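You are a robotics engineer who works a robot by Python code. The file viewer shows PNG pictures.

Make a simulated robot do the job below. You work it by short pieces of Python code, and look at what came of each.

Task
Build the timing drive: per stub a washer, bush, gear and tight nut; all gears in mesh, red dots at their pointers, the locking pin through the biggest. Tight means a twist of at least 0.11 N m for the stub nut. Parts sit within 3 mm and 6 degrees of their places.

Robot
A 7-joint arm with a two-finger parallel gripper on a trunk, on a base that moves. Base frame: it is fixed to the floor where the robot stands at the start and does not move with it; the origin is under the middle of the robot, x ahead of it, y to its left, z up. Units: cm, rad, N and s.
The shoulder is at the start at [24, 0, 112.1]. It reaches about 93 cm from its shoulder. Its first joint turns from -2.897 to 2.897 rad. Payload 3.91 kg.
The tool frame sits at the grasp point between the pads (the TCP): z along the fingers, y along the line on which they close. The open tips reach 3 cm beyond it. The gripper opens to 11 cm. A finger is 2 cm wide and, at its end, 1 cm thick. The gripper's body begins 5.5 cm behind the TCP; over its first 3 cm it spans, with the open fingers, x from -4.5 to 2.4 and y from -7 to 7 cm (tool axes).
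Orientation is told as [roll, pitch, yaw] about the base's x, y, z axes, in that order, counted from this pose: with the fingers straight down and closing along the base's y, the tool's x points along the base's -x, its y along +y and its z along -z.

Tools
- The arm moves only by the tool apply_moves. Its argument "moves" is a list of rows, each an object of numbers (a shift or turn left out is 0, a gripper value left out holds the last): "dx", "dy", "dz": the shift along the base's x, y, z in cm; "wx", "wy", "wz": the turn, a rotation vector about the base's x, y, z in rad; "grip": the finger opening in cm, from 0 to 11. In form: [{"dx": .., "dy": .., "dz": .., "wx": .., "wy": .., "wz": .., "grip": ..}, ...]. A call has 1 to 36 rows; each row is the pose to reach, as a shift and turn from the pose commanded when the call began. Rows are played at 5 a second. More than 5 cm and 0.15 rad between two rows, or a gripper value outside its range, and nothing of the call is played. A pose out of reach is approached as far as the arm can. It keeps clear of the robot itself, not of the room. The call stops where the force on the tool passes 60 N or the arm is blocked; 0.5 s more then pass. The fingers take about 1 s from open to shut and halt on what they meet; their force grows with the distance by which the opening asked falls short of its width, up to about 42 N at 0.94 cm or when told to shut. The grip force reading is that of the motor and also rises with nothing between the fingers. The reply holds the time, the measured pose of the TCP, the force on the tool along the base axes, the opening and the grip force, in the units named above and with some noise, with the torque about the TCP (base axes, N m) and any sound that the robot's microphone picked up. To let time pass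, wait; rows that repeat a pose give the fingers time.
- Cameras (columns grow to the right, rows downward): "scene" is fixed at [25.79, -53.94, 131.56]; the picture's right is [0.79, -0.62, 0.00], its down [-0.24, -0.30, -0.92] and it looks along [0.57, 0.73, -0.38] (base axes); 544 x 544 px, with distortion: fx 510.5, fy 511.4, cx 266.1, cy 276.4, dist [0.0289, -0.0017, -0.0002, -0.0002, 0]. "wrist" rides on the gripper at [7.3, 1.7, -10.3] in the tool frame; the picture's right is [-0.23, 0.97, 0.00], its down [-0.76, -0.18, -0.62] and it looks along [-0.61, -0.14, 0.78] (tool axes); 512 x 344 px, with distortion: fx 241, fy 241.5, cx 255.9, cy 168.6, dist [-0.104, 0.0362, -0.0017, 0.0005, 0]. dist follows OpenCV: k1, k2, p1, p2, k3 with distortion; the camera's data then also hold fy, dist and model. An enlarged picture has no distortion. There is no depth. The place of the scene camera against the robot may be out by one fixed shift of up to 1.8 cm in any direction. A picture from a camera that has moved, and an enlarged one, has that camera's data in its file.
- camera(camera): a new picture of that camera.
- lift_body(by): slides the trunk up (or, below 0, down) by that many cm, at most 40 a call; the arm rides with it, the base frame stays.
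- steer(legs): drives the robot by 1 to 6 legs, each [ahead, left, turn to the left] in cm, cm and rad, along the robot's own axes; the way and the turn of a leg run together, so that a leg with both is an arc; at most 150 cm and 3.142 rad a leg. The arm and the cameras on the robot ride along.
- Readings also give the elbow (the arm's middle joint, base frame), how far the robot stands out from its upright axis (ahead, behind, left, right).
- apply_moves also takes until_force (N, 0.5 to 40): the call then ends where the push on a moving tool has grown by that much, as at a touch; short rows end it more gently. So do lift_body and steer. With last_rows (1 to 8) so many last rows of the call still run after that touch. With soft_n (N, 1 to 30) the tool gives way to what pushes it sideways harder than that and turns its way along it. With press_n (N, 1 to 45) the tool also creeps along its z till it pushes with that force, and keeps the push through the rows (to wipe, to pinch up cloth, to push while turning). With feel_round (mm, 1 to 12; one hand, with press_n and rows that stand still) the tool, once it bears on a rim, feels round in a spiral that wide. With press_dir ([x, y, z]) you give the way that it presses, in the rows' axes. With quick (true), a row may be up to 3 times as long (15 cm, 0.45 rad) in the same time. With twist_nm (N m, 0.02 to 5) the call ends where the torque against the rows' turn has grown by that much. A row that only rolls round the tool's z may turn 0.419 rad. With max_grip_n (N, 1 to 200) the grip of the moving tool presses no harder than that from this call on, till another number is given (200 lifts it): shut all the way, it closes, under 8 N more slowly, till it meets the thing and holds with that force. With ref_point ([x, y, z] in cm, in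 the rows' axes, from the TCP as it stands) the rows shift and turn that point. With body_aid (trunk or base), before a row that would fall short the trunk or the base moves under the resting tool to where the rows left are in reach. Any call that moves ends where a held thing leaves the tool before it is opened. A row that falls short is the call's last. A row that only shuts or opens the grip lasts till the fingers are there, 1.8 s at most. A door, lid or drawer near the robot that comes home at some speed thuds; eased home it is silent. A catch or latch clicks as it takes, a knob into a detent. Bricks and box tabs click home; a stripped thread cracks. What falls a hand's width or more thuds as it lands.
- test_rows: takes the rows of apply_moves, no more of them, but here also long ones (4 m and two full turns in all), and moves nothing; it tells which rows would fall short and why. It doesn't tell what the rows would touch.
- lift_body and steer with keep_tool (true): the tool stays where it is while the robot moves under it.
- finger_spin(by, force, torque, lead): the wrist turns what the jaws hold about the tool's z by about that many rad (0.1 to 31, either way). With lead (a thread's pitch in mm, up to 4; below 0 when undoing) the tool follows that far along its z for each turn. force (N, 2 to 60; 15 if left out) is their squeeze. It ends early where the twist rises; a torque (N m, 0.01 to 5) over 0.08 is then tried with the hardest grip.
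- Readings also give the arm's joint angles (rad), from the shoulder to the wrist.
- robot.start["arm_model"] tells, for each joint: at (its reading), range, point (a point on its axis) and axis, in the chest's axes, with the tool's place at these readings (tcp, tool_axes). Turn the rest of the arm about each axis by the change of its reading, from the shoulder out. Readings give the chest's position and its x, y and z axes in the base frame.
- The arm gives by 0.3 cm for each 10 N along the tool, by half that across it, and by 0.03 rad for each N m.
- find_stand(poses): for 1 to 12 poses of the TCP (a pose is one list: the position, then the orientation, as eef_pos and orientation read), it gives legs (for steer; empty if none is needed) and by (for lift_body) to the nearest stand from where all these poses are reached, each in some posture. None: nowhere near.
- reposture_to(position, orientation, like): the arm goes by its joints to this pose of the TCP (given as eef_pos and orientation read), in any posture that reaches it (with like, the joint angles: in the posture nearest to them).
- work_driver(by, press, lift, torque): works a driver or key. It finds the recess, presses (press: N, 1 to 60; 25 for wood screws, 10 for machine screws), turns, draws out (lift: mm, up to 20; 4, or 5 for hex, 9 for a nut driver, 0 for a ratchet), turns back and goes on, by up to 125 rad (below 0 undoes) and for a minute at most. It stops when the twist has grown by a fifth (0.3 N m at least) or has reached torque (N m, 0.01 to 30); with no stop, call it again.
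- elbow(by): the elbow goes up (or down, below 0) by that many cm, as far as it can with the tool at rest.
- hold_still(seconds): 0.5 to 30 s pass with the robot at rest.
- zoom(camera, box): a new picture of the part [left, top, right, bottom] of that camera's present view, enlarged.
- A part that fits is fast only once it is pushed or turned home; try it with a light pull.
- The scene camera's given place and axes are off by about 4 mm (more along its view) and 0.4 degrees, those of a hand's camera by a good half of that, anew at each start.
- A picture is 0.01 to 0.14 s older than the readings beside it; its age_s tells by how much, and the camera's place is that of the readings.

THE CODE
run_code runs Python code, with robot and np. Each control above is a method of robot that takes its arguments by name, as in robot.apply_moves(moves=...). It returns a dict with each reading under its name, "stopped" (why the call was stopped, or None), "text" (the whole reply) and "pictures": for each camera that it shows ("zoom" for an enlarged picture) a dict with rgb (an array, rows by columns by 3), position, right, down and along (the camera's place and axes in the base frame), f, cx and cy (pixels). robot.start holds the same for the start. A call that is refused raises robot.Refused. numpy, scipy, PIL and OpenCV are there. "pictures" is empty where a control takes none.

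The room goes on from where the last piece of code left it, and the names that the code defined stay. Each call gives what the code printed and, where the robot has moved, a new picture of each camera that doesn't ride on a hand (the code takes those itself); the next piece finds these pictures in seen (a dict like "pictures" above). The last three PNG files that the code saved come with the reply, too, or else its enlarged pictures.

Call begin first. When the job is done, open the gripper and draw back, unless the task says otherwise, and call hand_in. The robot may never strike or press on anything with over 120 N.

Request:
begin()

```text
The code runs in /workdir/runs/start0.
time_s: 0.0
eef_pos: [30.09, 29.88, 119.87]
orientation: [0.001, 0.001, -0.001]
ft_force: [0.4, -0.4, -0.4]
ft_torque: [0.0, 0.01, -0.05]
finger_gap: 10.97
gripper_force: 0.2
joint angles: [-0.194, 1.911, -0.894, 2.11, -0.894, 1.913, -0.593]
elbow: [56.13, 9.27, 126.26]
trunk travel left (down, up): [-63.6, 4.6]
robot x, y, heading: [0.02, 0.14, 0.002]
stands out: [63.2, 34.0, 37.0, 34.0]
chest position: [14.02, -0.02, 112.16]
chest axes: [[1.0, 0.0, 0.0], [0.0, 1.0, 0.0], [0.0, 0.0, 1.0]]
at 0 s; pictures: scene
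```

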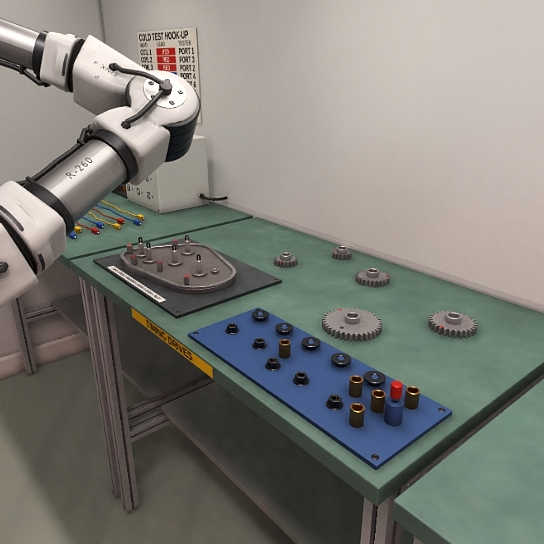

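```python
print(robot.start.keys())
print(robot.start['arm_model'])
print(robot.start['text'])
from PIL import Image
def save(p,name):
    Image.fromarray(np.asarray(p['rgb']).astype(np.uint8)).save(name)
r=robot.zoom(camera='scene',box=[90,205,290,325]); save(r['pictures']['zoom'],'a.png'); print({k:v for k,v in r['pictures']['zoom'].items() if k!='rgb'}, r['pictures']['zoom']['rgb'].shape)
r=robot.zoom(camera='scene',box=[180,290,460,480]); save(r['pictures']['zoom'],'b.png')
r=robot.zoom(camera='scene',box=[260,220,490,360]); save(r['pictures']['zoom'],'c.png')
```

```text
dict_keys(['stopped', 'text', 'time_s', 'eef_pos', 'orientation', 'ft_force', 'ft_torque', 'finger_gap', 'gripper_force', 'joint angles', 'elbow', 'trunk travel left (down, up)', 'robot x, y, heading', 'stands out', 'chest position', 'chest axes', 'pictures', 'arm_model'])
{'at': [-0.19391, 1.91201, -0.89308, 2.11063, -0.89326, 1.91201, -0.59411], 'range': [[-2.86234, 2.86234], [-1.15192, 2.16421], [-2.56563, 2.56563], [0.03491, 2.56563], [-2.86234, 2.86234], [-2.00713, 2.00713], [-3.00197, 3.00197]], 'point': [[10.0, 0.0, 10.0], [10.0, 0.0, 0.0], [19.99, 1.96, 3.61], [42.03, 9.09, 14.13], [35.19, 17.03, 20.07], [16.08, 29.95, 28.27], [16.08, 29.95, 21.27]], 'axis': [[0.0, 0.0, -1.0], [0.1927, -0.9813, 0.0], [0.9247, 0.1816, 0.3346], [-0.135, -0.6655, 0.7341], [-0.7806, 0.5277, 0.3348], [-0.56, -0.8285, 0.0], [-0.0001, 0.0001, -1.0]], 'slides': [False, False, False, False, False, False, False], 'tcp': [16.08, 29.95, 7.77], 'tool_axes': [[-1.0, 0.0003, 0.0001], [0.0003, 1.0, 0.0001], [-0.0001, 0.0001, -1.0]]}
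time_s: 0.0
eef_pos: [30.09, 29.88, 119.87]
orientation: [0.001, 0.001, -0.001]
ft_force: [0.4, -0.4, -0.4]
ft_torque: [0.0, 0.01, -0.05]
finger_gap: 10.97
gripper_force: 0.2
joint angles: [-0.194, 1.911, -0.894, 2.11, -0.894, 1.913, -0.593]
elbow: [56.13, 9.27, 126.26]
trunk travel left (down, up): [-63.6, 4.6]
robot x, y, heading: [0.02, 0.14, 0.002]
stands out: [63.2, 34.0, 37.0, 34.0]
chest position: [14.02, -0.02, 112.16]
chest axes: [[1.0, 0.0, 0.0], [0.0, 1.0, 0.0], [0.0, 0.0, 1.0]]
{'position': array([ 25.79, -53.94, 131.56]), 'right': array([ 0.7884, -0.6152,  0.    ]), 'down': array([-0.2361, -0.3026, -0.9234]), 'along': array([ 0.5681,  0.728 , -0.3838]), 'f': 1393.2, 'cx': 478.8, 'cy': 302.9, 'age_s': 0.042} (544, 544, 3)
at 0 s; pictures: a.png, b.png, c.png
```

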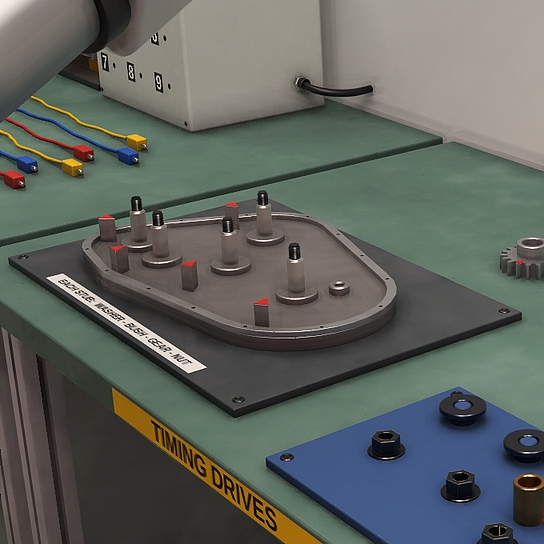

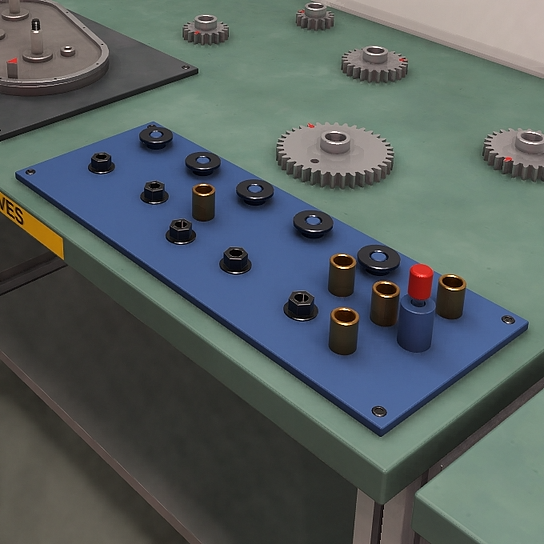

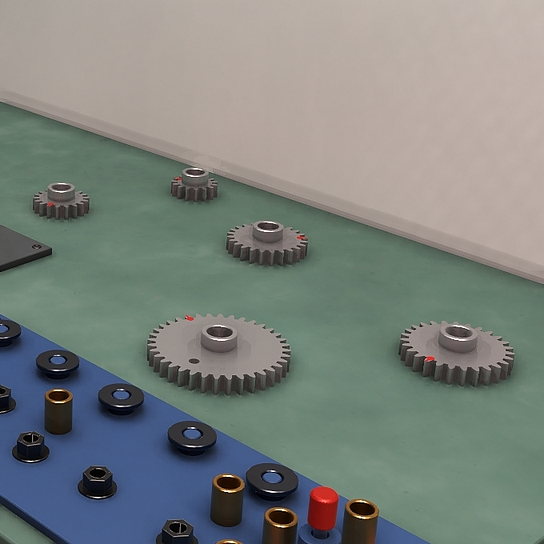

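```python
import cv2
from scipy.spatial.transform import Rotation as Rot
np.set_printoptions(precision=3,suppress=True,linewidth=150)
def cam(name='wrist'):
    return robot.camera(camera=name)['pictures'][name]
w=cam(); save(w,'a.png'); print({k:v for k,v in w.items() if k!='rgb'})
s=cam('scene'); print({k:v for k,v in s.items() if k!='rgb'})
def Kd(p):
    K=np.array([[p['f'],0,p['cx']],[0,p.get('fy',p['f']),p['cy']],[0,0,1.]])
    d=np.array(p.get('dist',[0,0,0,0,0]),float)
    return K,d
def Rc(p): return np.array([p['right'],p['down'],p['along']],float).T
def ray(p,uv):
    K,d=Kd(p)
    n=cv2.undistortPointsIter(np.array(uv,float).reshape(-1,1,2),K,d,None,None,(cv2.TERM_CRITERIA_COUNT|cv2.TERM_CRITERIA_EPS,50,1e-9)).reshape(-1,2)
    v=np.c_[n,np.ones(len(n))]@Rc(p).T
    return v
def back(p,uv,z):
    v=ray(p,uv); o=np.array(p['position'],float)
    t=(z-o[2])/v[:,2]
    out=o+v*t[:,None]
    return out[0] if np.ndim(uv)==1 else out
def proj(p,P):
    K,d=Kd(p); P=np.array(P,float)
    Q=(P.reshape(-1,3)-np.array(p['position']))@Rc(p)
    uv=cv2.projectPoints(Q,np.zeros(3),np.zeros(3),K,d)[0].reshape(-1,2)
    return uv[0] if P.ndim==1 else uv
for z in (75,80,85,90,95):
    print(z, back(s,[[94,261],[177,317],[281,280],[188,333],[377,467],[452,411],[352,320],[342,252],[452,322],[378,500]],z)[:,:2].round(1).tolist())
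```

```text
{'position': array([ 22.68,  31.7 , 130.21]), 'right': array([0.227, 0.974, 0.001]), 'down': array([ 0.762, -0.178,  0.623]), 'along': array([ 0.607, -0.141, -0.783]), 'f': 241.0, 'cx': 255.9, 'cy': 168.6, 'fy': 241.5, 'dist': array([-0.104,  0.036, -0.002,  0.001,  0.   ]), 'model': 'radial', 'age_s': 0.025}
{'position': array([ 25.79, -53.94, 131.56]), 'right': array([ 0.788, -0.615,  0.   ]), 'down': array([-0.236, -0.303, -0.923]), 'along': array([ 0.568,  0.728, -0.384]), 'f': 510.5, 'cx': 266.1, 'cy': 276.4, 'fy': 511.4, 'dist': array([ 0.029, -0.002, -0.   , -0.   ,  0.   ]), 'model': 'radial', 'age_s': 0.042}
75 [[75.1, 96.0], [76.8, 46.5], [111.2, 48.6], [74.9, 37.9], [76.5, -16.3], [97.4, -15.4], [109.0, 19.3], [141.7, 54.4], [126.9, 4.1], [71.7, -20.6]]
80 [[70.7, 82.7], [72.3, 37.6], [103.7, 39.6], [70.5, 29.7], [72.0, -19.7], [91.1, -18.8], [101.7, 12.8], [131.5, 44.8], [118.0, -1.0], [67.6, -23.6]]
85 [[66.4, 69.5], [67.8, 28.7], [96.1, 30.5], [66.2, 21.6], [67.5, -23.0], [84.7, -22.2], [94.3, 6.3], [121.2, 35.3], [109.1, -6.2], [63.6, -26.5]]
90 [[62.0, 56.2], [63.2, 19.8], [88.6, 21.4], [61.8, 13.5], [63.0, -26.3], [78.4, -25.6], [86.9, -0.1], [111.0, 25.7], [100.1, -11.3], [59.5, -29.5]]
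95 [[57.6, 43.0], [58.7, 11.0], [81.0, 12.4], [57.5, 5.4], [58.6, -29.6], [72.1, -29.0], [79.6, -6.6], [100.7, 16.1], [91.2, -16.4], [55.5, -32.4]]
at 0 s; pictures: a.png
```

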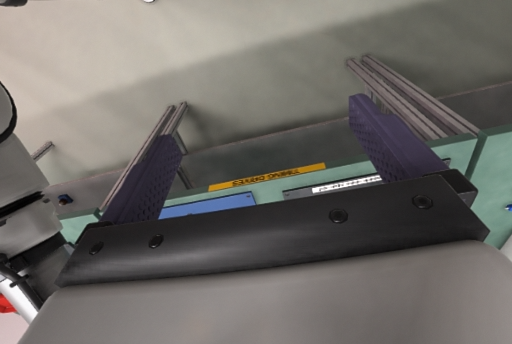

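```python
def tri(obs):
    A=np.zeros((3,3));b=np.zeros(3);L=[]
    for p,uv in obs:
        v=ray(p,uv)[0]; v/=np.linalg.norm(v); M=np.eye(3)-np.outer(v,v); A+=M; b+=M@np.array(p['position']); L.append((M,np.array(p['position'])))
    X=np.linalg.solve(A,b)
    return X,[round(float(np.linalg.norm(M@(X-o))),2) for M,o in L]
print(tri([(w,[208,191]),(s,[213,367])]))
print(tri([(w,[326,169]),(s,[131,307])]))
print(tri([(w,[283,191]),(s,[177,317])]))
print(tri([(w,[252,191]),(s,[188,333])]))
r=robot.zoom(camera='wrist',box=[140,130,340,250]); save(r['pictures']['zoom'],'a.png')
```

```text
(array([63.419,  9.255, 84.358]), [0.55, 0.55])
(array([62.947, 40.287, 83.97 ]), [0.27, 0.27])
(array([67.443, 28.697, 84.695]), [0.44, 0.44])
(array([65.364, 20.843, 85.097]), [0.55, 0.55])
at 0 s; pictures: a.png
```

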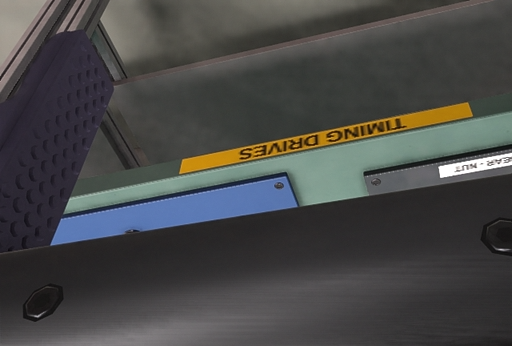

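```python
R0=np.diag([-1.,1,-1])
def ori2R(o): return Rot.from_euler('xyz',o).as_matrix()@R0
def R2ori(R): return Rot.from_matrix(R@R0).as_euler('xyz')
last={}
def upd(r):
    global last
    last=r; return r
def brief(r):
    print('t',r['time_s'],'pos',r['eef_pos'],'ori',r['orientation'],'F',r['ft_force'],'T',r['ft_torque'],'gap',r['finger_gap'],'gf',r['gripper_force'],'stop',r['stopped'])
r=upd(robot.steer(legs=[[17,22,0]])); print(r['text'])
print(r['pictures'].keys())
s=cam('scene'); print(s['position'])
```

```text
time_s: 2.4
eef_pos: [47.09, 51.82, 119.86]
orientation: [0.001, 0.001, -0.002]
ft_force: [0.1, -0.4, 0.4]
ft_torque: [-0.01, 0.01, 0.01]
finger_gap: 10.97
gripper_force: 0.2
joint angles: [-0.194, 1.911, -0.894, 2.11, -0.894, 1.913, -0.593]
elbow: [73.26, 30.64, 126.4]
trunk travel left (down, up): [-63.6, 4.6]
robot x, y, heading: [16.97, 22.06, 0.001]
stands out: [63.1, 34.0, 36.9, 34.0]
chest position: [30.86, 21.67, 112.07]
chest axes: [[1.0, -0.0018, 0.0004], [0.0018, 1.0, 0.0004], [-0.0004, -0.0004, 1.0]]
dict_keys([])
[ 25.79 -53.94 131.56]
at 2 s; pictures: scene
```

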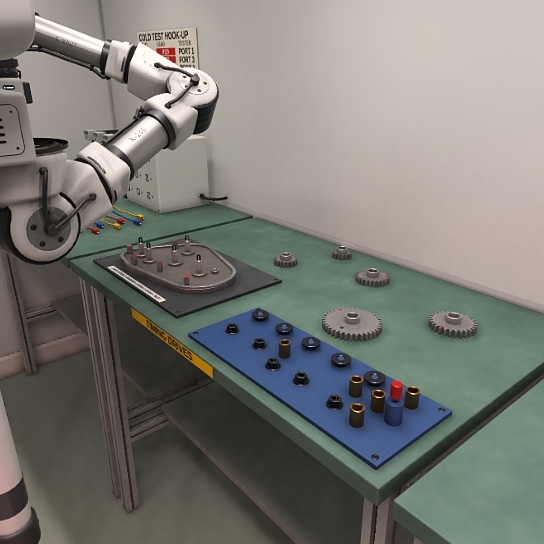

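```python
def P(): return np.array(last['eef_pos'],float)
def Rm(): return ori2R(last['orientation'])
def row(d=(0,0,0),w=(0,0,0),grip=None):
    r=dict(dx=float(d[0]),dy=float(d[1]),dz=float(d[2]),wx=float(w[0]),wy=float(w[1]),wz=float(w[2]))
    if grip is not None: r['grip']=float(grip)
    return r
def rel(d=(0,0,0),w=(0,0,0),grip=None,step=4.0,rstep=0.13,hold=0,**kw):
    d=np.array(d,float);w=np.array(w,float)
    n=int(max(1,np.ceil(np.linalg.norm(d)/step-1e-9),np.ceil(np.linalg.norm(w)/rstep-1e-9)))
    rows=[row(d*(i+1)/n,w*(i+1)/n,grip) for i in range(n)]
    rows+= [rows[-1]]*hold
    assert len(rows)<=36,len(rows)
    return upd(robot.apply_moves(moves=rows,**kw))
def goto(p=None,o=None,grip=None,R=None,**kw):
    d=np.zeros(3) if p is None else np.array(p,float)-P()
    if o is not None: R=ori2R(o)
    w=np.zeros(3) if R is None else Rot.from_matrix(R@Rm().T).as_rotvec()
    r=rel(d,w,grip,**kw)
    if r['stopped']: print('STOPPED',r['stopped'])
    return r
def tst(p,o):
    d=np.array(p,float)-P(); w=Rot.from_matrix(ori2R(o)@Rm().T).as_rotvec()
    return robot.test_rows(moves=[row(d,w)])['text']
print(tst([78,48,108],[0,0.55,0]))
print(tst([78,48,90],[0,0,0]))
print(tst([70,15,87],[0,0,0]))
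```

```text
every row is in reach
every row is in reach
would fall short: row 1 (row 1: joint 4 at its end (1 is at the shoulder); short by 34.6 cm and 0.0 rad; another posture of the arm reaches the last pose; with body_aid the robot looks for a place from which the rows are in reach)
at 2 s; pictures: scene
```

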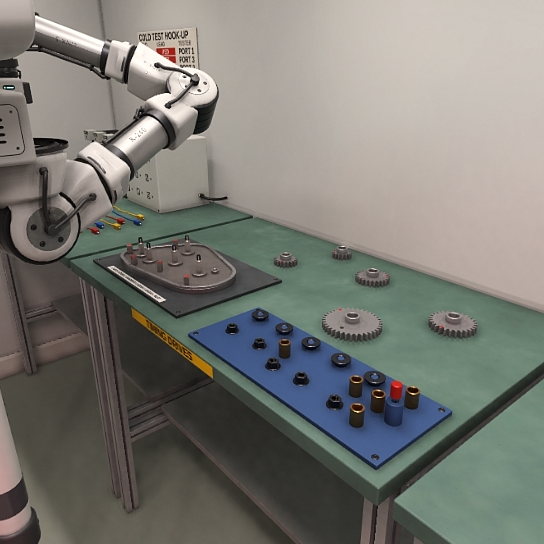

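```python
r=goto([78,48,108],[0,0,0]); print(r['text'])
w1=cam(); save(w1,'a.png')
r=goto([84,48,102],[0,0,0]); print(r['text'])
w2=cam(); save(w2,'b.png')
```

```text
time_s: 4.7
eef_pos: [78.1, 47.86, 108.03]
orientation: [-0.001, 0.004, -0.002]
ft_force: [0.0, -0.3, 0.5]
ft_torque: [0.06, 0.02, 0.0]
finger_gap: 10.97
gripper_force: 0.0
joint angles: [0.367, 1.815, -1.318, 1.88, -1.255, 1.73, -1.571]
elbow: [74.73, 12.24, 121.73]
joints allow a turn about the tool's z of: [4.712, -1.396]
trunk travel left (down, up): [-63.6, 4.6]
robot x, y, heading: [17.01, 22.1, 0.001]
stands out: [66.9, 34.0, 34.0, 34.0]
chest position: [30.87, 21.97, 112.17]
chest axes: [[1.0, -0.0017, 0.0], [0.0017, 1.0, 0.0], [0.0, 0.0, 1.0]]
time_s: 5.9
eef_pos: [83.9, 48.12, 101.96]
orientation: [-0.001, -0.001, -0.003]
ft_force: [0.4, 0.6, 0.4]
ft_torque: [0.02, 0.02, -0.02]
finger_gap: 10.97
gripper_force: 0.0
joint angles: [0.342, 1.731, -1.442, 1.758, -1.388, 1.667, -1.707]
elbow: [75.77, 13.29, 118.45]
joints allow a turn about the tool's z of: [4.712, -1.222]
trunk travel left (down, up): [-63.6, 4.6]
robot x, y, heading: [17.0, 22.1, 0.001]
stands out: [71.3, 34.0, 34.0, 34.0]
chest position: [30.85, 21.97, 112.18]
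chest axes: [[1.0, -0.0017, 0.0002], [0.0017, 1.0, 0.0], [-0.0002, 0.0, 1.0]]
at 6 s; pictures: scene, a.png, b.png
```

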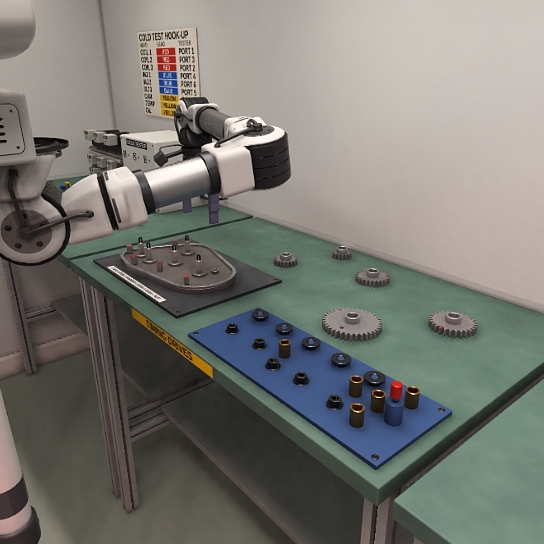

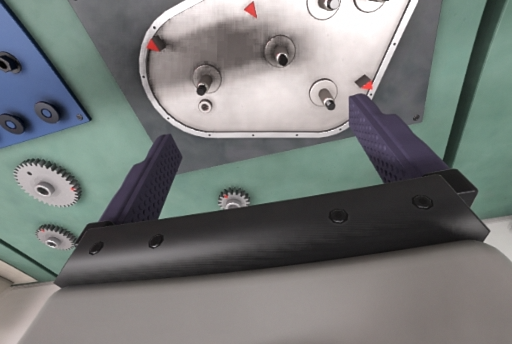

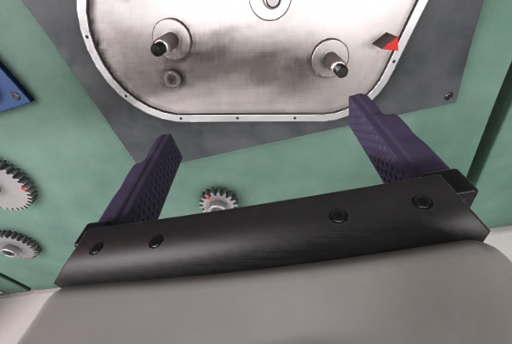

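```python
def zoom(box,camera='wrist'):
    return robot.zoom(camera=camera,box=[float(b) for b in box])['pictures']['zoom']
r=goto([79,48,106],[0,0.35,0]); brief(r)
w3=cam(); save(w3,'a.png')
z=zoom([110,0,400,195]); save(z,'b.png'); print({k:v for k,v in z.items() if k!='rgb'},z['rgb'].shape)
A=[]
for i in range(6):
    c=robot.camera(camera='wrist'); A.append(np.r_[c['pictures']['wrist']['position'],c['pictures']['wrist']['along']])
print(c.keys()); print(np.array(A))
```

```text
t 7.0 pos [79.09, 48.04, 106.05] ori [0.004, 0.344, 0.007] F [0.2, -0.2, 0.8] T [0.0, 0.01, -0.01] gap 10.97 gf 0.1 stop None
{'position': array([ 75.63,  49.72, 118.17]), 'right': array([ 0.209,  0.975, -0.07 ]), 'down': array([ 0.928, -0.176,  0.327]), 'along': array([ 0.307, -0.134, -0.942]), 'f': 398.1, 'cx': 258.0, 'cy': 298.3, 'age_s': 0.034} (346, 512, 3)
dict_keys(['stopped', 'text', 'taken', 'pictures'])
[[ 75.63   49.72  118.17    0.307  -0.134  -0.942]
 [ 75.63   49.72  118.17    0.307  -0.134  -0.942]
 [ 75.63   49.72  118.17    0.307  -0.134  -0.942]
 [ 75.63   49.72  118.17    0.307  -0.134  -0.942]
 [ 75.63   49.72  118.17    0.307  -0.134  -0.942]
 [ 75.63   49.72  118.17    0.307  -0.134  -0.942]]
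at 7 s; pictures: scene, a.png, b.png
```

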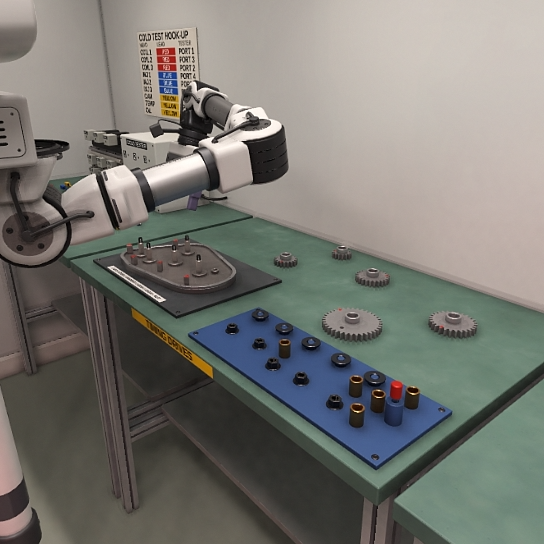

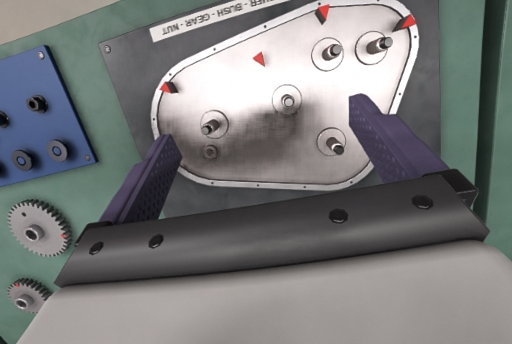

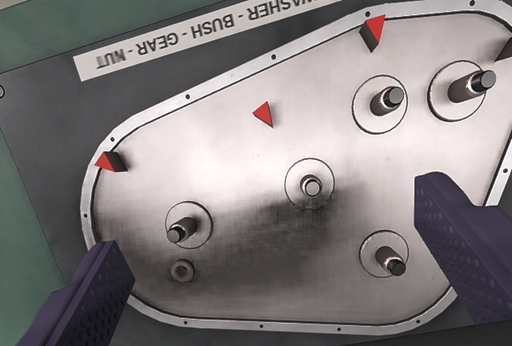

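```python
CAL=dict(dt=np.zeros(3),dw=np.zeros(3))
def fix(p):
    q=dict(p); R=Rc(p); u,_,vt=np.linalg.svd(R); R=u@vt
    q['raw']=p
    q['position']=np.array(p['position'],float)+R@CAL['dt']
    R=R@Rot.from_rotvec(CAL['dw']).as_matrix()
    q['right'],q['down'],q['along']=R[:,0],R[:,1],R[:,2]
    return q
def look(Pt,half,w=None):
    if w is None: w=fix(cam())
    Pt=np.array(Pt,float)
    c=proj(w,Pt); dist=(Pt-w['position'])@w['along']
    h=half*241/dist
    h=max(h,20)
    hw=h*512/344
    l=np.clip(c[0]-hw,0,512-2*hw); t=np.clip(c[1]-h,0,344-2*h)
    return fix(zoom([l,t,l+2*hw,t+2*h]))
def ortho(p,c,z,half,n=500):
    # top view: x up, y to the left
    g=(np.arange(n)-(n-1)/2)*2*half/n
    X=c[0]-g[:,None]+0*g[None,:]; Y=c[1]-g[None,:]+0*g[:,None]
    Pts=np.stack([X,Y,np.full_like(X,z)],-1).reshape(-1,3)
    Q=(Pts-np.array(p['position']))@Rc(p); x=Q[:,0]/Q[:,2]; y=Q[:,1]/Q[:,2]
    K,d=Kd(p); r2=x*x+y*y; k=1+d[0]*r2+d[1]*r2*r2+d[4]*r2**3
    xd=x*k+2*d[2]*x*y+d[3]*(r2+2*x*x); yd=y*k+d[2]*(r2+2*y*y)+2*d[3]*x*y
    u=(K[0,0]*xd+K[0,2]).reshape(n,n).astype(np.float32); v=(K[1,1]*yd+K[1,2]).reshape(n,n).astype(np.float32)
    return cv2.remap(np.asarray(p['rgb']).astype(np.uint8),u,v,cv2.INTER_CUBIC)
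def sv(img,name): Image.fromarray(np.asarray(img).astype(np.uint8)).save(name)
print(tri([(w3,[288,102]),(w1,[282,60])]))
print(tri([(w3,[207,129]),(w1,[201,90]),(w2,[158,50])]))
print(tri([(w3,[340,151]),(w1,[331,105]),(w2,[340,70])]))
print(tri([(w3,[210,151]),(w1,[205,105]),(w2,[173,79])]))
print(tri([(w3,[168,89]),(w1,[153,46])]))
save(zoom([150,70,270,170]),'a.png'); save(zoom([300,0,425,85]),'b.png')
save(zoom([110,225,235,300],'scene'),'c.png')
```

```text
(array([77.523, 50.88 , 92.53 ]), [0.02, 0.02])
(array([78.664, 41.688, 92.291]), [0.11, 0.01, 0.11])
(array([83.919, 55.662, 91.731]), [0.05, 0.07, 0.12])
(array([82.083, 40.033, 87.873]), [0.15, 0.06, 0.13])
(array([73.329, 37.661, 90.098]), [0.05, 0.05])
at 7 s; pictures: a.png, b.png, c.png
```

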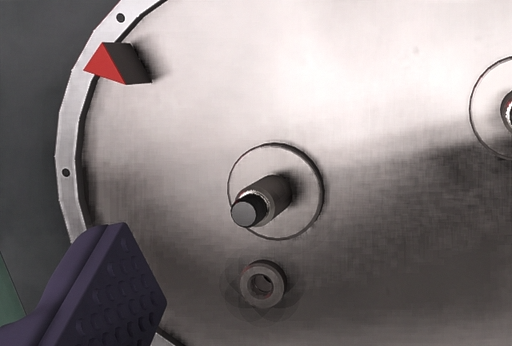

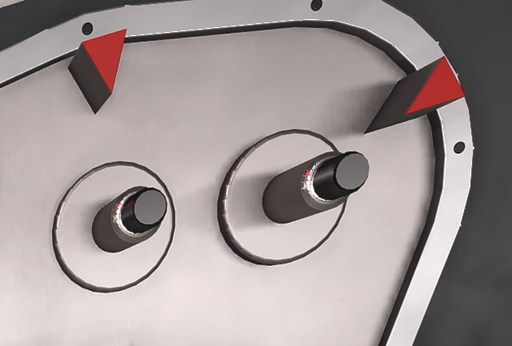

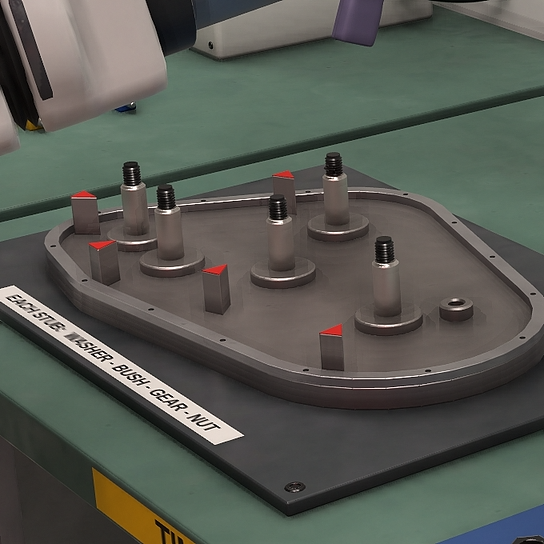

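```python
print(tri([(w3,[210,185]),(w1,[202,135]),(w2,[164,117])]))
print(tri([(w3,[259,186]),(w1,[253,135]),(w2,[237,118])]))
w3f=fix(w3)
save(zoom([140,0,430,195]),'a.png')
zz=fix(zoom([130,0,430,200]))
sv(ortho(zz,[79,51],88,17,800),'b.png')
print(back(w3,[[259,58],[323,13],[408,22],[168,89]],90))
print(back(w3,[[337,49],[388,42]],92))
print(tri([(w1,[367,85]),(w2,[393,44])]))
```

```text
(array([84.576, 39.735, 92.006]), [0.71, 0.34, 0.4])
(array([87.807, 45.337, 88.327]), [0.06, 0.0, 0.06])
[[72.455 48.718 90.   ]
 [69.525 56.1   90.   ]
 [72.089 64.6   90.   ]
 [73.324 37.678 90.   ]]
[[73.44  56.532 92.   ]
 [73.755 61.532 92.   ]]
(array([82.903, 60.334, 90.667]), [0.05, 0.05])
at 7 s; pictures: a.png, b.png
```

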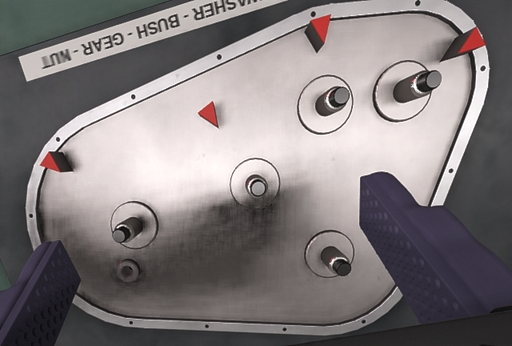

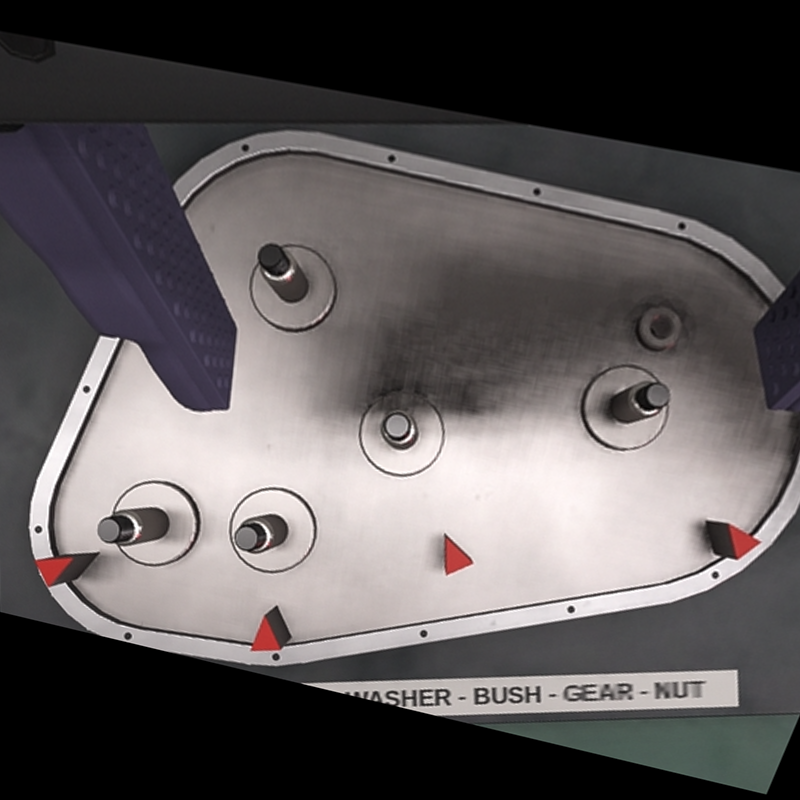

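```python
from scipy import ndimage as ndi
def o2w(c,half,n,col,row_): 
    s=2*half/n; return np.array([c[0]-(row_-(n-1)/2)*s, c[1]-(col-(n-1)/2)*s])
LM={}
for i,(a,b) in enumerate([(245,148),(391,158),(537,191),(682,226),(715,575),(571,609),(424,633),(276,657),(128,636),(38,529),(87,389)]):
    LM['s%d'%i]=np.r_[o2w([79,51],17,800,a,b),88.0]
for i,p in enumerate([[73.32,37.68],[72.45,48.72],[69.53,56.1],[72.09,64.6],[83.0,60.4]]): LM['p%d'%i]=np.r_[p,90.1]
def det(name,w):
    X=LM[name]; uv=proj(w,X)
    if (X-w['position'])@w['along']<5 or not(12<uv[0]<500 and 12<uv[1]<235): return None
    z=look(X,1.6,w); n=160; half=1.6
    im=ortho(z,X,X[2],half,n).astype(float)
    if name[0]=='p':
        red=im[...,0]-0.5*(im[...,1]+im[...,2]); m=red>0.5*np.percentile(red,98)
        if np.percentile(red,98)<50: return None
        lab,k=ndi.label(m); 
        if k==0: return None
        ar=ndi.sum(m,lab,range(1,k+1)); j=np.argmax(ar)+1; mm=lab==j
        area=ar.max()*(2*half/n)**2
        if mm[0].any() or mm[-1].any() or mm[:,0].any() or mm[:,-1].any(): return None
        cy,cx=ndi.center_of_mass(mm)
    else:
        g=ndi.gaussian_filter(im.mean(-1),1)
        bg=ndi.grey_closing(g,size=(25,25)); d=(bg-g)/(bg+5)
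        m=d>0.38; lab,k=ndi.label(m); best=None
        for j in range(1,k+1):
            mm=lab==j; area=mm.sum()*(2*half/n)**2
            if not 0.035<area<0.11: continue
            yy,xx=np.nonzero(mm); ev=np.linalg.eigvalsh(np.cov(xx,yy))
            if ev[1]/ev[0]>1.5: continue
            dd=np.hypot(xx.mean()-80,yy.mean()-80)
            if dd<45 and (best is None or dd<best[0]): best=(dd,xx.mean(),yy.mean(),area)
        if best is None: return None
        _,cx,cy,area=best
    Xw=np.r_[o2w(X,half,n,cx,cy),X[2]]
    return dict(name=name,pic={k:v for k,v in z['raw'].items() if k!='rgb'},uv=proj(z,Xw),area=area,Xw=Xw)
OBS=[];VIEW=[]
def gather():
    w=fix(cam()); out=[]
    for nme in LM:
        d=det(nme,w)
        if d: d['view']=len(VIEW); OBS.append(d); out.append((nme,(d['Xw']-LM[nme])[:2].round(2).tolist(),round(d['area'],2)))
    VIEW.append(dict(pos=P(),ori=last['orientation'],w=w)); print(len(VIEW)-1,out)
import time
t=time.time(); gather(); print(time.time()-t)
for p,o in [([78,48,108],[0,0,0]),([74,43,100],[0,0.1,-0.7]),([76,50,105],[0,0,-1.5])]:
    r=goto(p,o,hold=2); brief(r); print(r['joint angles']); gather()
save(cam(),'a.png')
```

```text
0 [('s0', [0.03, 0.04], np.float64(0.08)), ('s1', [0.0, 0.03], np.float64(0.08)), ('s2', [-0.01, 0.05], np.float64(0.08)), ('s3', [0.02, 0.06], np.float64(0.08)), ('s4', [0.03, 0.03], np.float64(0.08)), ('s5', [0.02, 0.04], np.float64(0.08)), ('s6', [0.01, 0.05], np.float64(0.08)), ('s9', [0.02, 0.02], np.float64(0.08)), ('s10', [0.02, 0.07], np.float64(0.08)), ('p0', [-0.15, -0.28], np.float64(0.86)), ('p1', [0.06, 0.03], np.float64(0.87)), ('p2', [-0.19, 0.16], np.float64(0.87)), ('p3', [0.03, 0.09], np.float64(0.88))]
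15.877797842025757
t 8.3 pos [77.88, 48.01, 107.95] ori [0.004, 0.001, 0.0] F [0.6, 0.1, -0.1] T [-0.01, 0.02, 0.0] gap 10.97 gf 0.1 stop None
[0.38, 1.885, -1.36, 1.878, -1.203, 1.665, -1.593]
1 [('s0', [0.08, -0.02], np.float64(0.08)), ('s1', [0.05, -0.03], np.float64(0.08)), ('s2', [0.04, 0.01], np.float64(0.08)), ('s3', [0.07, 0.01], np.float64(0.08)), ('s4', [0.1, -0.01], np.float64(0.08)), ('s10', [0.08, 0.0], np.float64(0.08)), ('p0', [-0.14, -0.32], np.float64(0.87)), ('p4', [0.15, 0.11], np.float64(0.87))]
t 10.0 pos [74.08, 42.94, 99.97] ori [-0.008, 0.104, -0.701] F [0.1, -0.7, -0.6] T [-0.01, -0.01, 0.0] gap 10.97 gf 0.1 stop None
[0.581, 1.85, -1.482, 2.136, -1.203, 1.435, -0.897]
2 [('s0', [0.58, -0.02], np.float64(0.08)), ('s1', [0.52, -0.1], np.float64(0.08)), ('s3', [0.45, -0.16], np.float64(0.08)), ('s4', [0.35, -0.15], np.float64(0.08)), ('s5', [0.34, -0.1], np.float64(0.08)), ('p0', [0.11, -0.46], np.float64(0.88)), ('p1', [0.34, -0.1], np.float64(0.87))]
t 12.2 pos [75.97, 49.87, 105.06] ori [0.003, 0.001, -1.501] F [0.5, 0.0, -0.5] T [0.05, 0.0, 0.03] gap 10.97 gf 0.1 stop None
[0.337, 1.888, -1.426, 1.932, -1.227, 1.588, -0.021]
3 [('s1', [0.42, -0.28], np.float64(0.08)), ('s3', [0.42, -0.31], np.float64(0.08)), ('s4', [0.36, -0.29], np.float64(0.08)), ('s5', [0.35, -0.28], np.float64(0.08)), ('s6', [0.34, -0.26], np.float64(0.08)), ('s7', [0.35, -0.26], np.float64(0.07)), ('p0', [0.19, -0.53], np.float64(0.9)), ('p1', [0.38, -0.2], np.float64(0.88)), ('p2', [0.14, -0.07], np.float64(0.87))]
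at 12 s; pictures: scene, a.png
```

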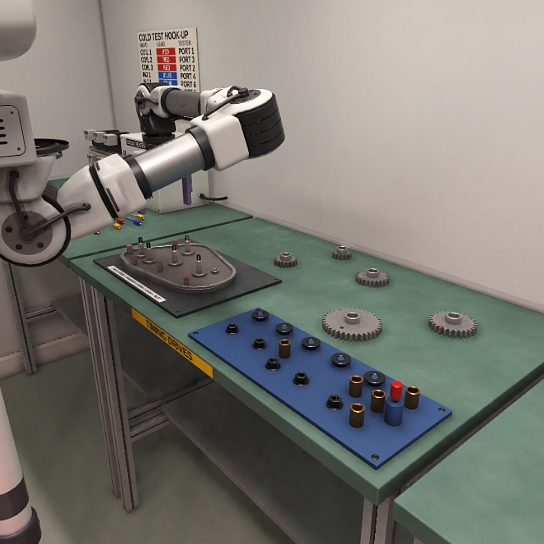

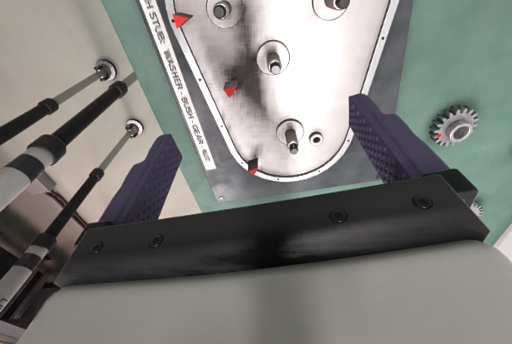

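```python
import datetime; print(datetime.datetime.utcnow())
for p,o in [([78,50,106],[0,0,-2.3]),([76,50,106],[0,0,-3.1]),([76,48,98],[0,0,-3.1]),([78,50,104],[0,0,-1.6]),([74,50,98],[0,0,0]),([77,52,104],[0,0,1.1])]:
    r=goto(p,o,hold=2); brief(r); print(r['joint angles']); gather()
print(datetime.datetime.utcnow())
```

```text
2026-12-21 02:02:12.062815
t 14.2 pos [78.0, 50.19, 106.03] ori [-0.001, -0.003, -2.296] F [-0.4, 0.3, 0.4] T [0.05, -0.01, 0.02] gap 10.97 gf 0.1 stop None
[0.326, 1.918, -1.456, 1.855, -1.204, 1.583, 0.705]
4 [('s2', [0.28, -0.53], np.float64(0.08)), ('s3', [0.31, -0.58], np.float64(0.08)), ('s4', [0.25, -0.56], np.float64(0.08)), ('s5', [0.23, -0.52], np.float64(0.08)), ('s6', [0.24, -0.49], np.float64(0.08)), ('s8', [0.28, -0.51], np.float64(0.08)), ('p0', [0.12, -0.83], np.float64(0.89)), ('p1', [0.34, -0.46], np.float64(0.88)), ('p2', [0.11, -0.32], np.float64(0.87)), ('p3', [0.33, -0.42], np.float64(0.87))]
t 16.1 pos [76.12, 49.93, 105.89] ori [-0.002, -0.002, -3.109] F [0.6, 0.4, 0.5] T [-0.01, 0.0, 0.02] gap 10.97 gf 0.1 stop None
[0.34, 1.906, -1.424, 1.92, -1.204, 1.587, 1.573]
5 [('s4', [0.22, -0.47], np.float64(0.08)), ('s5', [0.19, -0.43], np.float64(0.08)), ('s6', [0.19, -0.42], np.float64(0.08)), ('s8', [0.22, -0.45], np.float64(0.08)), ('s9', [0.19, -0.46], np.float64(0.08)), ('s10', [0.19, -0.4], np.float64(0.08)), ('p0', [0.09, -0.78], np.float64(0.89)), ('p1', [0.29, -0.44], np.float64(0.87)), ('p2', [0.06, -0.31], np.float64(0.87)), ('p3', [0.27, -0.41], np.float64(0.87)), ('p4', [0.38, -0.27], np.float64(0.87))]
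t 17.3 pos [75.95, 48.07, 98.02] ori [0.005, 0.005, -3.096] F [-0.2, -0.1, 0.4] T [-0.02, 0.03, 0.02] gap 10.97 gf 0.0 stop None
[0.382, 1.815, -1.552, 2.028, -1.346, 1.487, 1.592]
6 [('s5', [-0.15, -0.39], np.float64(0.08)), ('s6', [-0.14, -0.32], np.float64(0.08)), ('s9', [-0.07, -0.28], np.float64(0.08)), ('s10', [-0.04, -0.22], np.float64(0.08)), ('p0', [-0.2, -0.78], np.float64(0.89)), ('p1', [0.01, -0.38], np.float64(0.88)), ('p2', [-0.21, -0.22], np.float64(0.87)), ('p3', [0.02, -0.29], np.float64(0.86)), ('p4', [0.16, -0.18], np.float64(0.87))]
t 20.2 pos [78.12, 50.1, 104.05] ori [0.0, -0.002, -1.596] F [-0.4, 0.8, 0.1] T [0.01, 0.0, 0.02] gap 10.97 gf 0.1 stop None
[0.311, 1.766, -1.382, 1.878, -1.325, 1.691, 0.054]
7 [('s1', [0.18, -0.36], np.float64(0.08)), ('s2', [0.16, -0.38], np.float64(0.08)), ('s3', [0.17, -0.41], np.float64(0.08)), ('s4', [0.09, -0.39], np.float64(0.08)), ('s5', [0.06, -0.35], np.float64(0.08)), ('s6', [0.07, -0.31], np.float64(0.08)), ('p0', [-0.07, -0.62], np.float64(0.89)), ('p1', [0.15, -0.26], np.float64(0.88)), ('p2', [-0.09, -0.11], np.float64(0.88))]
t 23.4 pos [73.84, 49.85, 97.96] ori [-0.003, -0.004, -0.003] F [-1.2, -0.3, 0.6] T [0.01, 0.02, 0.01] gap 10.97 gf 0.1 stop None
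[0.309, 1.593, -1.414, 2.044, -1.482, 1.705, -1.398]
8 [('s3', [0.37, -0.1], np.float64(0.08)), ('s4', [0.33, -0.12], np.float64(0.08)), ('s5', [0.31, -0.11], np.float64(0.08)), ('s6', [0.3, -0.08], np.float64(0.08)), ('s9', [0.31, -0.07], np.float64(0.08)), ('s10', [0.33, -0.01], np.float64(0.08)), ('p0', [0.03, -0.35], np.float64(0.88)), ('p1', [0.23, -0.08], np.float64(0.87)), ('p2', [-0.01, 0.03], np.float64(0.86)), ('p3', [0.2, -0.06], np.float64(0.87))]
t 25.7 pos [76.94, 52.13, 104.04] ori [0.004, -0.001, 1.102] F [0.6, 1.0, 0.2] T [-0.01, -0.03, -0.03] gap 10.97 gf 0.0 stop None
[0.248, 1.723, -1.36, 1.861, -1.36, 1.726, -2.599]
9 [('s0', [0.09, -0.18], np.float64(0.08)), ('s1', [0.06, -0.2], np.float64(0.08)), ('s2', [0.05, -0.17], np.float64(0.08)), ('s3', [0.08, -0.18], np.float64(0.08)), ('s7', [0.08, -0.16], np.float64(0.08)), ('s9', [0.06, -0.17], np.float64(0.08)), ('s10', [0.08, -0.12], np.float64(0.08)), ('p1', [0.06, -0.22], np.float64(0.87)), ('p2', [-0.18, -0.08], np.float64(0.87)), ('p4', [0.16, -0.08], np.float64(0.87))]
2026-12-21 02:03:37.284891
at 26 s; pictures: scene, 164_zoom.png, 165_zoom.png, 166_zoom.png
```

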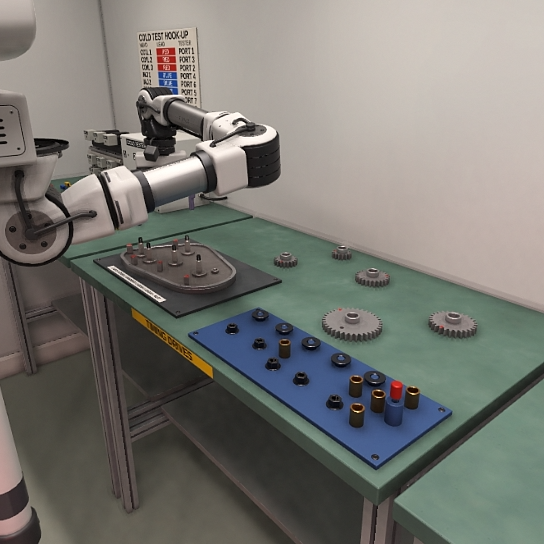

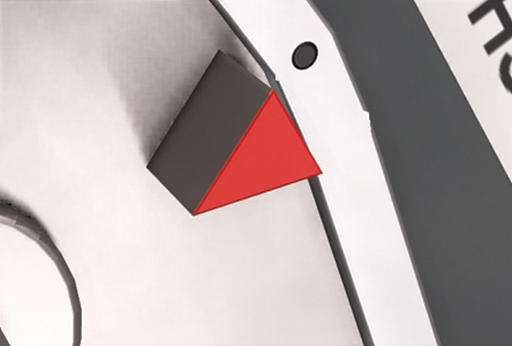

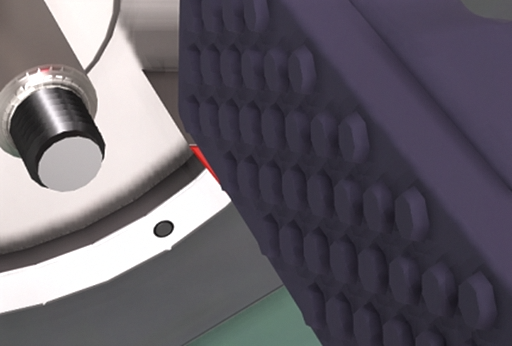

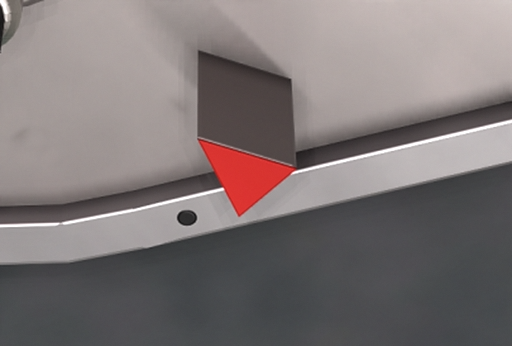

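```python
from scipy.optimize import least_squares
def orth(R):
    u,_,vt=np.linalg.svd(R); return u@vt
def BA(sp=0.04,sr=0.003,verbose=True):
    names=[n for n in LM if sum(o['name']==n for o in OBS)>=2]; nv=len(VIEW)
    ob=[o for o in OBS if o['name'] in names]
    pre=[(names.index(o['name']),o['view'],orth(Rc(o['pic'])),np.array(o['pic']['position'],float),np.array([(o['uv'][0]-o['pic']['cx'])/o['pic']['f'],(o['uv'][1]-o['pic']['cy'])/o['pic']['f']])) for o in ob]
    def res(x):
        dt=x[:3];dR=Rot.from_rotvec(x[3:6]).as_matrix();L=x[6:6+3*len(names)].reshape(-1,3);V=x[6+3*len(names):].reshape(-1,6)
        VR=Rot.from_rotvec(V[:,3:]).as_matrix(); out=[]
        for i,v,R,p,n in pre:
            c=p+R@dt; T=VIEW[v]['pos']; c=T+VR[v]@(c-T)+V[v,:3]; RR=VR[v]@R@dR
            q=(L[i]-c)@RR; out.append((q[:2]/q[2]-n)/0.0005)
        return np.r_[np.concatenate(out),(V[:,:3]/sp).ravel(),(V[:,3:]/sr).ravel(),dt/0.25,x[3:6]/0.005]
    x0=np.r_[np.zeros(6),np.concatenate([LM[n] for n in names]),np.zeros(6*nv)]
    sol=least_squares(res,x0,loss='soft_l1',f_scale=2)
    x=sol.x; r=res(x)
    cov=np.linalg.inv(sol.jac.T@sol.jac)
    if verbose:
        print('dt',x[:3],'dw',x[3:6]*1000,'sd',np.sqrt(np.diag(cov))[:6]); print('rms px',r[:2*len(pre)].std(),np.abs(r[:2*len(pre)]).max())
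        V=x[6+3*len(names):].reshape(-1,6); print(np.c_[V[:,:3],V[:,3:]*1000])
        for n,l in zip(names,x[6:6+3*len(names)].reshape(-1,3)): print(n,l)
    return x,names
x,names=BA()
A=[]
for i in range(12):
    r=upd(robot.hold_still(seconds=0.5)); c=cam(); A.append(np.r_[P(),np.array(r['orientation'])*1000,c['position'],np.array(c['along'])*1000])
print(np.array(A)); print(np.array(A).std(0))
```

```text
dt [-0.1    0.035  0.062] dw [-2.06  -2.548 -0.982] sd [0.033 0.086 0.126 0.001 0.002 0.003]
rms px 0.23815444074927403 0.6665592532649756
[[ 0.019 -0.063  0.041 -0.683 -2.319 -0.759]
 [ 0.041 -0.016  0.034 -0.327 -1.809  0.173]
 [-0.024  0.047 -0.009  0.092  0.596  1.83 ]
 [-0.019 -0.027 -0.029 -0.663  0.524 -0.445]
 [-0.025  0.038 -0.043  2.438  1.463 -0.486]
 [-0.07   0.011 -0.019 -0.688  2.141 -0.832]
 [ 0.097 -0.01  -0.022 -0.04  -1.038 -0.059]
 [ 0.124 -0.012 -0.065  0.168 -2.485  1.516]
 [-0.03  -0.01   0.123  0.598  1.93  -1.162]
 [-0.042  0.041  0.033 -1.67   0.719  0.435]]
s0 [89.618 57.183 88.527]
s1 [89.193 51.073 88.504]
s2 [87.794 44.995 88.528]
s3 [86.362 38.925 88.511]
s4 [71.769 37.544 88.504]
s5 [70.342 43.583 88.524]
s6 [69.338 49.734 88.511]
s7 [68.369 55.898 88.511]
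s8 [69.238 62.071 88.496]
s9 [73.696 65.793 88.506]
s10 [79.537 63.798 88.514]
p0 [73.308 37.222 90.338]
p1 [72.657 48.485 90.338]
p2 [69.533 55.926 90.328]
p3 [72.291 64.261 90.328]
p4 [83.207 60.187 90.345]
[[  76.93   52.12  104.01    2.      1.   1103.     72.23   46.25  114.32  400.5   477.9  -781.8 ]
 [  76.93   52.12  104.01    2.      1.   1103.     72.22   46.25  114.32  400.6   477.7  -781.8 ]
 [  76.93   52.12  104.01    2.      1.   1103.     72.22   46.25  114.33  400.7   477.7  -781.8 ]
 [  76.93   52.12  104.01    2.      1.   1103.     72.23   46.25  114.33  400.7   477.7  -781.8 ]
 [  76.93   52.12  104.01    2.      1.   1103.     72.22   46.25  114.33  400.7   477.7  -781.8 ]
 [  76.93   52.12  104.01    2.      1.   1103.     72.22   46.25  114.33  400.7   477.7  -781.8 ]
 [  76.93   52.12  104.01    2.      1.   1103.     72.23   46.25  114.33  400.7   477.7  -781.8 ]
 [  76.93   52.12  104.01    2.      1.   1103.     72.23   46.25  114.33  400.7   477.7  -781.8 ]
 [  76.93   52.12  104.01    2.      1.   1103.     72.22   46.25  114.33  400.7   477.7  -781.8 ]
 [  76.93   52.12  104.01    2.      1.   1103.     72.23   46.25  114.33  400.7   477.7  -781.8 ]
 [  76.93   52.12  104.01    2.      1.   1103.     72.22   46.25  114.33  400.7   477.7  -781.8 ]
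 [  76.93   52.12  104.01    2.      1.   1103.     72.22   46.25  114.33  400.7   477.7  -781.8 ]]
[0.    0.    0.    0.    0.    0.    0.005 0.    0.004 0.06  0.055 0.   ]
at 32 s; pictures: scene
```

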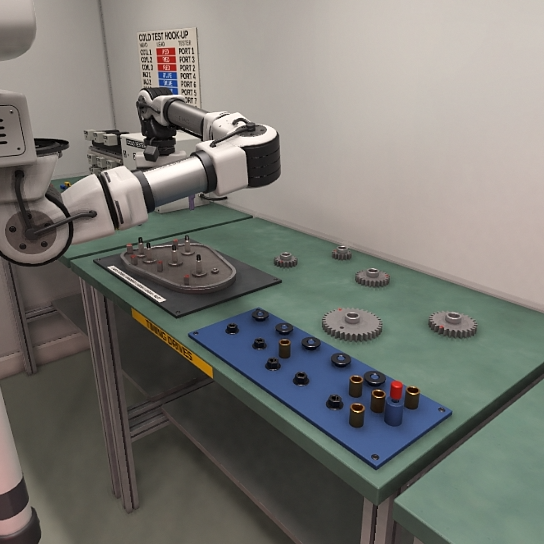

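```python
CAL['dt']=x[:3].copy(); CAL['dw']=x[3:6].copy()
for n,l in zip(names,x[6:6+3*len(names)].reshape(-1,3)): LM[n]=l.copy()
cmd=dict(P=P(),R=Rm())
def sync(): cmd['P']=P(); cmd['R']=Rm()
def rel(d=(0,0,0),w=(0,0,0),grip=None,step=4.0,rstep=0.13,hold=0,**kw):
    d=np.array(d,float);w=np.array(w,float)
    n=int(max(1,np.ceil(np.linalg.norm(d)/step-1e-9),np.ceil(np.linalg.norm(w)/rstep-1e-9)))
    rows=[row(d*(i+1)/n,w*(i+1)/n,grip) for i in range(n)]
    rows+= [rows[-1]]*hold
    assert len(rows)<=36,len(rows)
    r=upd(robot.apply_moves(moves=rows,**kw))
    cmd['P']=cmd['P']+d; cmd['R']=Rot.from_rotvec(w).as_matrix()@cmd['R']
    if r['stopped'] or 'press_n' in kw or 'soft_n' in kw or np.linalg.norm(cmd['P']-P())>0.8: sync()
    if r['stopped']: print('STOPPED',r['stopped'])
    return r
def goto(p=None,o=None,grip=None,R=None,**kw):
    d=np.zeros(3) if p is None else np.array(p,float)-cmd['P']
    if o is not None: R=ori2R(o)
    w=np.zeros(3) if R is None else Rot.from_matrix(R@cmd['R'].T).as_rotvec()
    return rel(d,w,grip,**kw)
def sample(p,Pts):
    uv=proj(p,Pts.reshape(-1,3)).astype(np.float32)
    img=np.asarray(p['rgb']).astype(np.float32)
    out=np.stack([ndi.map_coordinates(img[...,k],[uv[:,1],uv[:,0]],order=1,mode='constant',cval=np.nan) for k in range(3)],-1)
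    return out.reshape(Pts.shape[:-1]+(3,))
def circ(p,c,z,r,search=0.3,pol=0,tol=0.06,angs=None,fixr=False,sig=0.012):
    # circle on the plane z: coarse search, then edge fit. pol +1: brighter outside
    if angs is None: angs=np.linspace(0,2*np.pi,120,endpoint=False)
    U=np.c_[np.cos(angs),np.sin(angs)]; c=np.array(c[:2],float)
    half=r+search+tol+0.15; n=int(2*half/0.01); im=ortho(p,c,z,half,n).astype(np.float32); s=2*half/n; c0=c.copy()
    im=np.log(im+15)
    gx=-ndi.gaussian_filter(im,(sig/s,sig/s,0),order=(1,0,0)); gy=-ndi.gaussian_filter(im,(sig/s,sig/s,0),order=(0,1,0))
    def G(Q,UU):
        rr=(c0[0]-Q[...,0])/s+(n-1)/2; cc=(c0[1]-Q[...,1])/s+(n-1)/2
        g=np.stack([ndi.map_coordinates(gx[...,k],[rr,cc],order=1)*UU[...,0]+ndi.map_coordinates(gy[...,k],[rr,cc],order=1)*UU[...,1] for k in range(3)],-1)
        return np.sqrt((g*g).mean(-1)) if pol==0 else pol*g.mean(-1)
    if search>0:
        o=np.arange(-search,search+1e-6,0.015); OO=np.stack(np.meshgrid(o,o,indexing='ij'),-1).reshape(-1,2)
        g=G(c+OO[:,None,:]+r*U[None],U[None]); sc=np.sqrt(np.clip(g,0,None)).mean(1); c=c+OO[np.argmax(sc)]
    for it in range(3):
        t=np.linspace(-tol,tol,41); Q=c+(r+t)[None,:,None]*U[:,None,:]; g=G(Q,U[:,None,:])
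        j=g.argmax(1); E=Q[np.arange(len(U)),j]; st=g.max(1); ok=(j>0)&(j<40)&(st>0.15*np.percentile(st,80))
        if ok.sum()<8: return None
        f=lambda v:np.linalg.norm(E[ok]-v[:2],axis=1)-(r if fixr else v[2])
        so=least_squares(f,np.r_[c,r],loss='cauchy',f_scale=0.008); c=so.x[:2]; r=r if fixr else so.x[2]
    e=f(so.x)
    return dict(c=np.r_[c,z],r=r,inl=float((np.abs(e)<0.02).sum()/len(U)),uv=proj(p,np.r_[c,z]),pic=p)
def draw(p,circs,c=None,half=None,z=None):
    im=np.ascontiguousarray(np.asarray(p['rgb']).astype(np.uint8)).copy()
    a=np.linspace(0,2*np.pi,40,endpoint=False)
    for k in circs:
        if k is None: continue
        uv=proj(p,k['c']+k['r']*np.c_[np.cos(a),np.sin(a),0*a])
        for u in uv:
            if np.all(np.isfinite(u)) and abs(u).max()<5000: cv2.circle(im,(int(round(u[0])),int(round(u[1]))),1,(0,255,0),-1)
    return im
def mosaic(ims,cols=3):
    h=max(i.shape[0] for i in ims); w=max(i.shape[1] for i in ims); rows=(len(ims)+cols-1)//cols
    M=np.zeros((rows*h,cols*w,3),np.uint8)
    for k,i in enumerate(ims): M[k//cols*h:k//cols*h+i.shape[0],k%cols*w:k%cols*w+i.shape[1]]=i
    return M
def register(w=None,maxn=6):
    # mean shift (seen minus map) of the plate's landmarks in this view
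    if w is None: w=fix(cam())
    D=[]
    for nme in sorted(LM,key=lambda n:np.linalg.norm(proj(w,LM[n])-[256,90])):
        d=det(nme,w)
        if d and (nme[0]=='s' or 0.84<d['area']/( (w['position'][2]-90.33)/(w['position'][2]-90.1))**2*1.0<0.92): D.append((d['Xw']-LM[nme])[:2])
        if len(D)>=maxn: break
    return np.array(D)
ST=[np.array(v) for v in [[78.7,41.6,92.3],[77.6,50.7,92.3],[83.9,55.5,92.3],[73.6,56.3,92.3],[73.9,61.2,92.3]]]
r=goto([77,51,103],[0,0.35,0],hold=2); brief(r)
w=fix(cam()); print(register(w))
ims=[];V1=[]
for S in ST:
    z=look(S-[0,0,1.5],3.2,w); k=circ(z,S,S[2],0.45,search=0.5,tol=0.08); V1.append(z); print(k['c'],k['r'],k['inl']); ims.append(draw(z,[k]))
sv(mosaic(ims),'a.png')
```

```text
t 34.1 pos [77.06, 50.85, 103.01] ori [-0.003, 0.35, -0.004] F [0.8, 0.0, 0.1] T [-0.03, 0.0, -0.01] gap 10.97 gf 0.1 stop None
[[0.017 0.033]
 [0.025 0.037]
 [0.013 0.05 ]
 [0.032 0.023]
 [0.034 0.022]
 [0.01  0.068]]
[78.622 41.654 92.3  ] 0.46839302390090887 0.45
[77.592 50.716 92.3  ] 0.4808794648998214 0.6083333333333333
[83.963 55.262 92.3  ] 0.4366046088759103 0.5666666666666667
[73.677 56.138 92.3  ] 0.40930014539080084 0.8166666666666667
[73.973 61.16  92.3  ] 0.41530748272195595 0.8666666666666667
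at 34 s; pictures: scene, a.png
```

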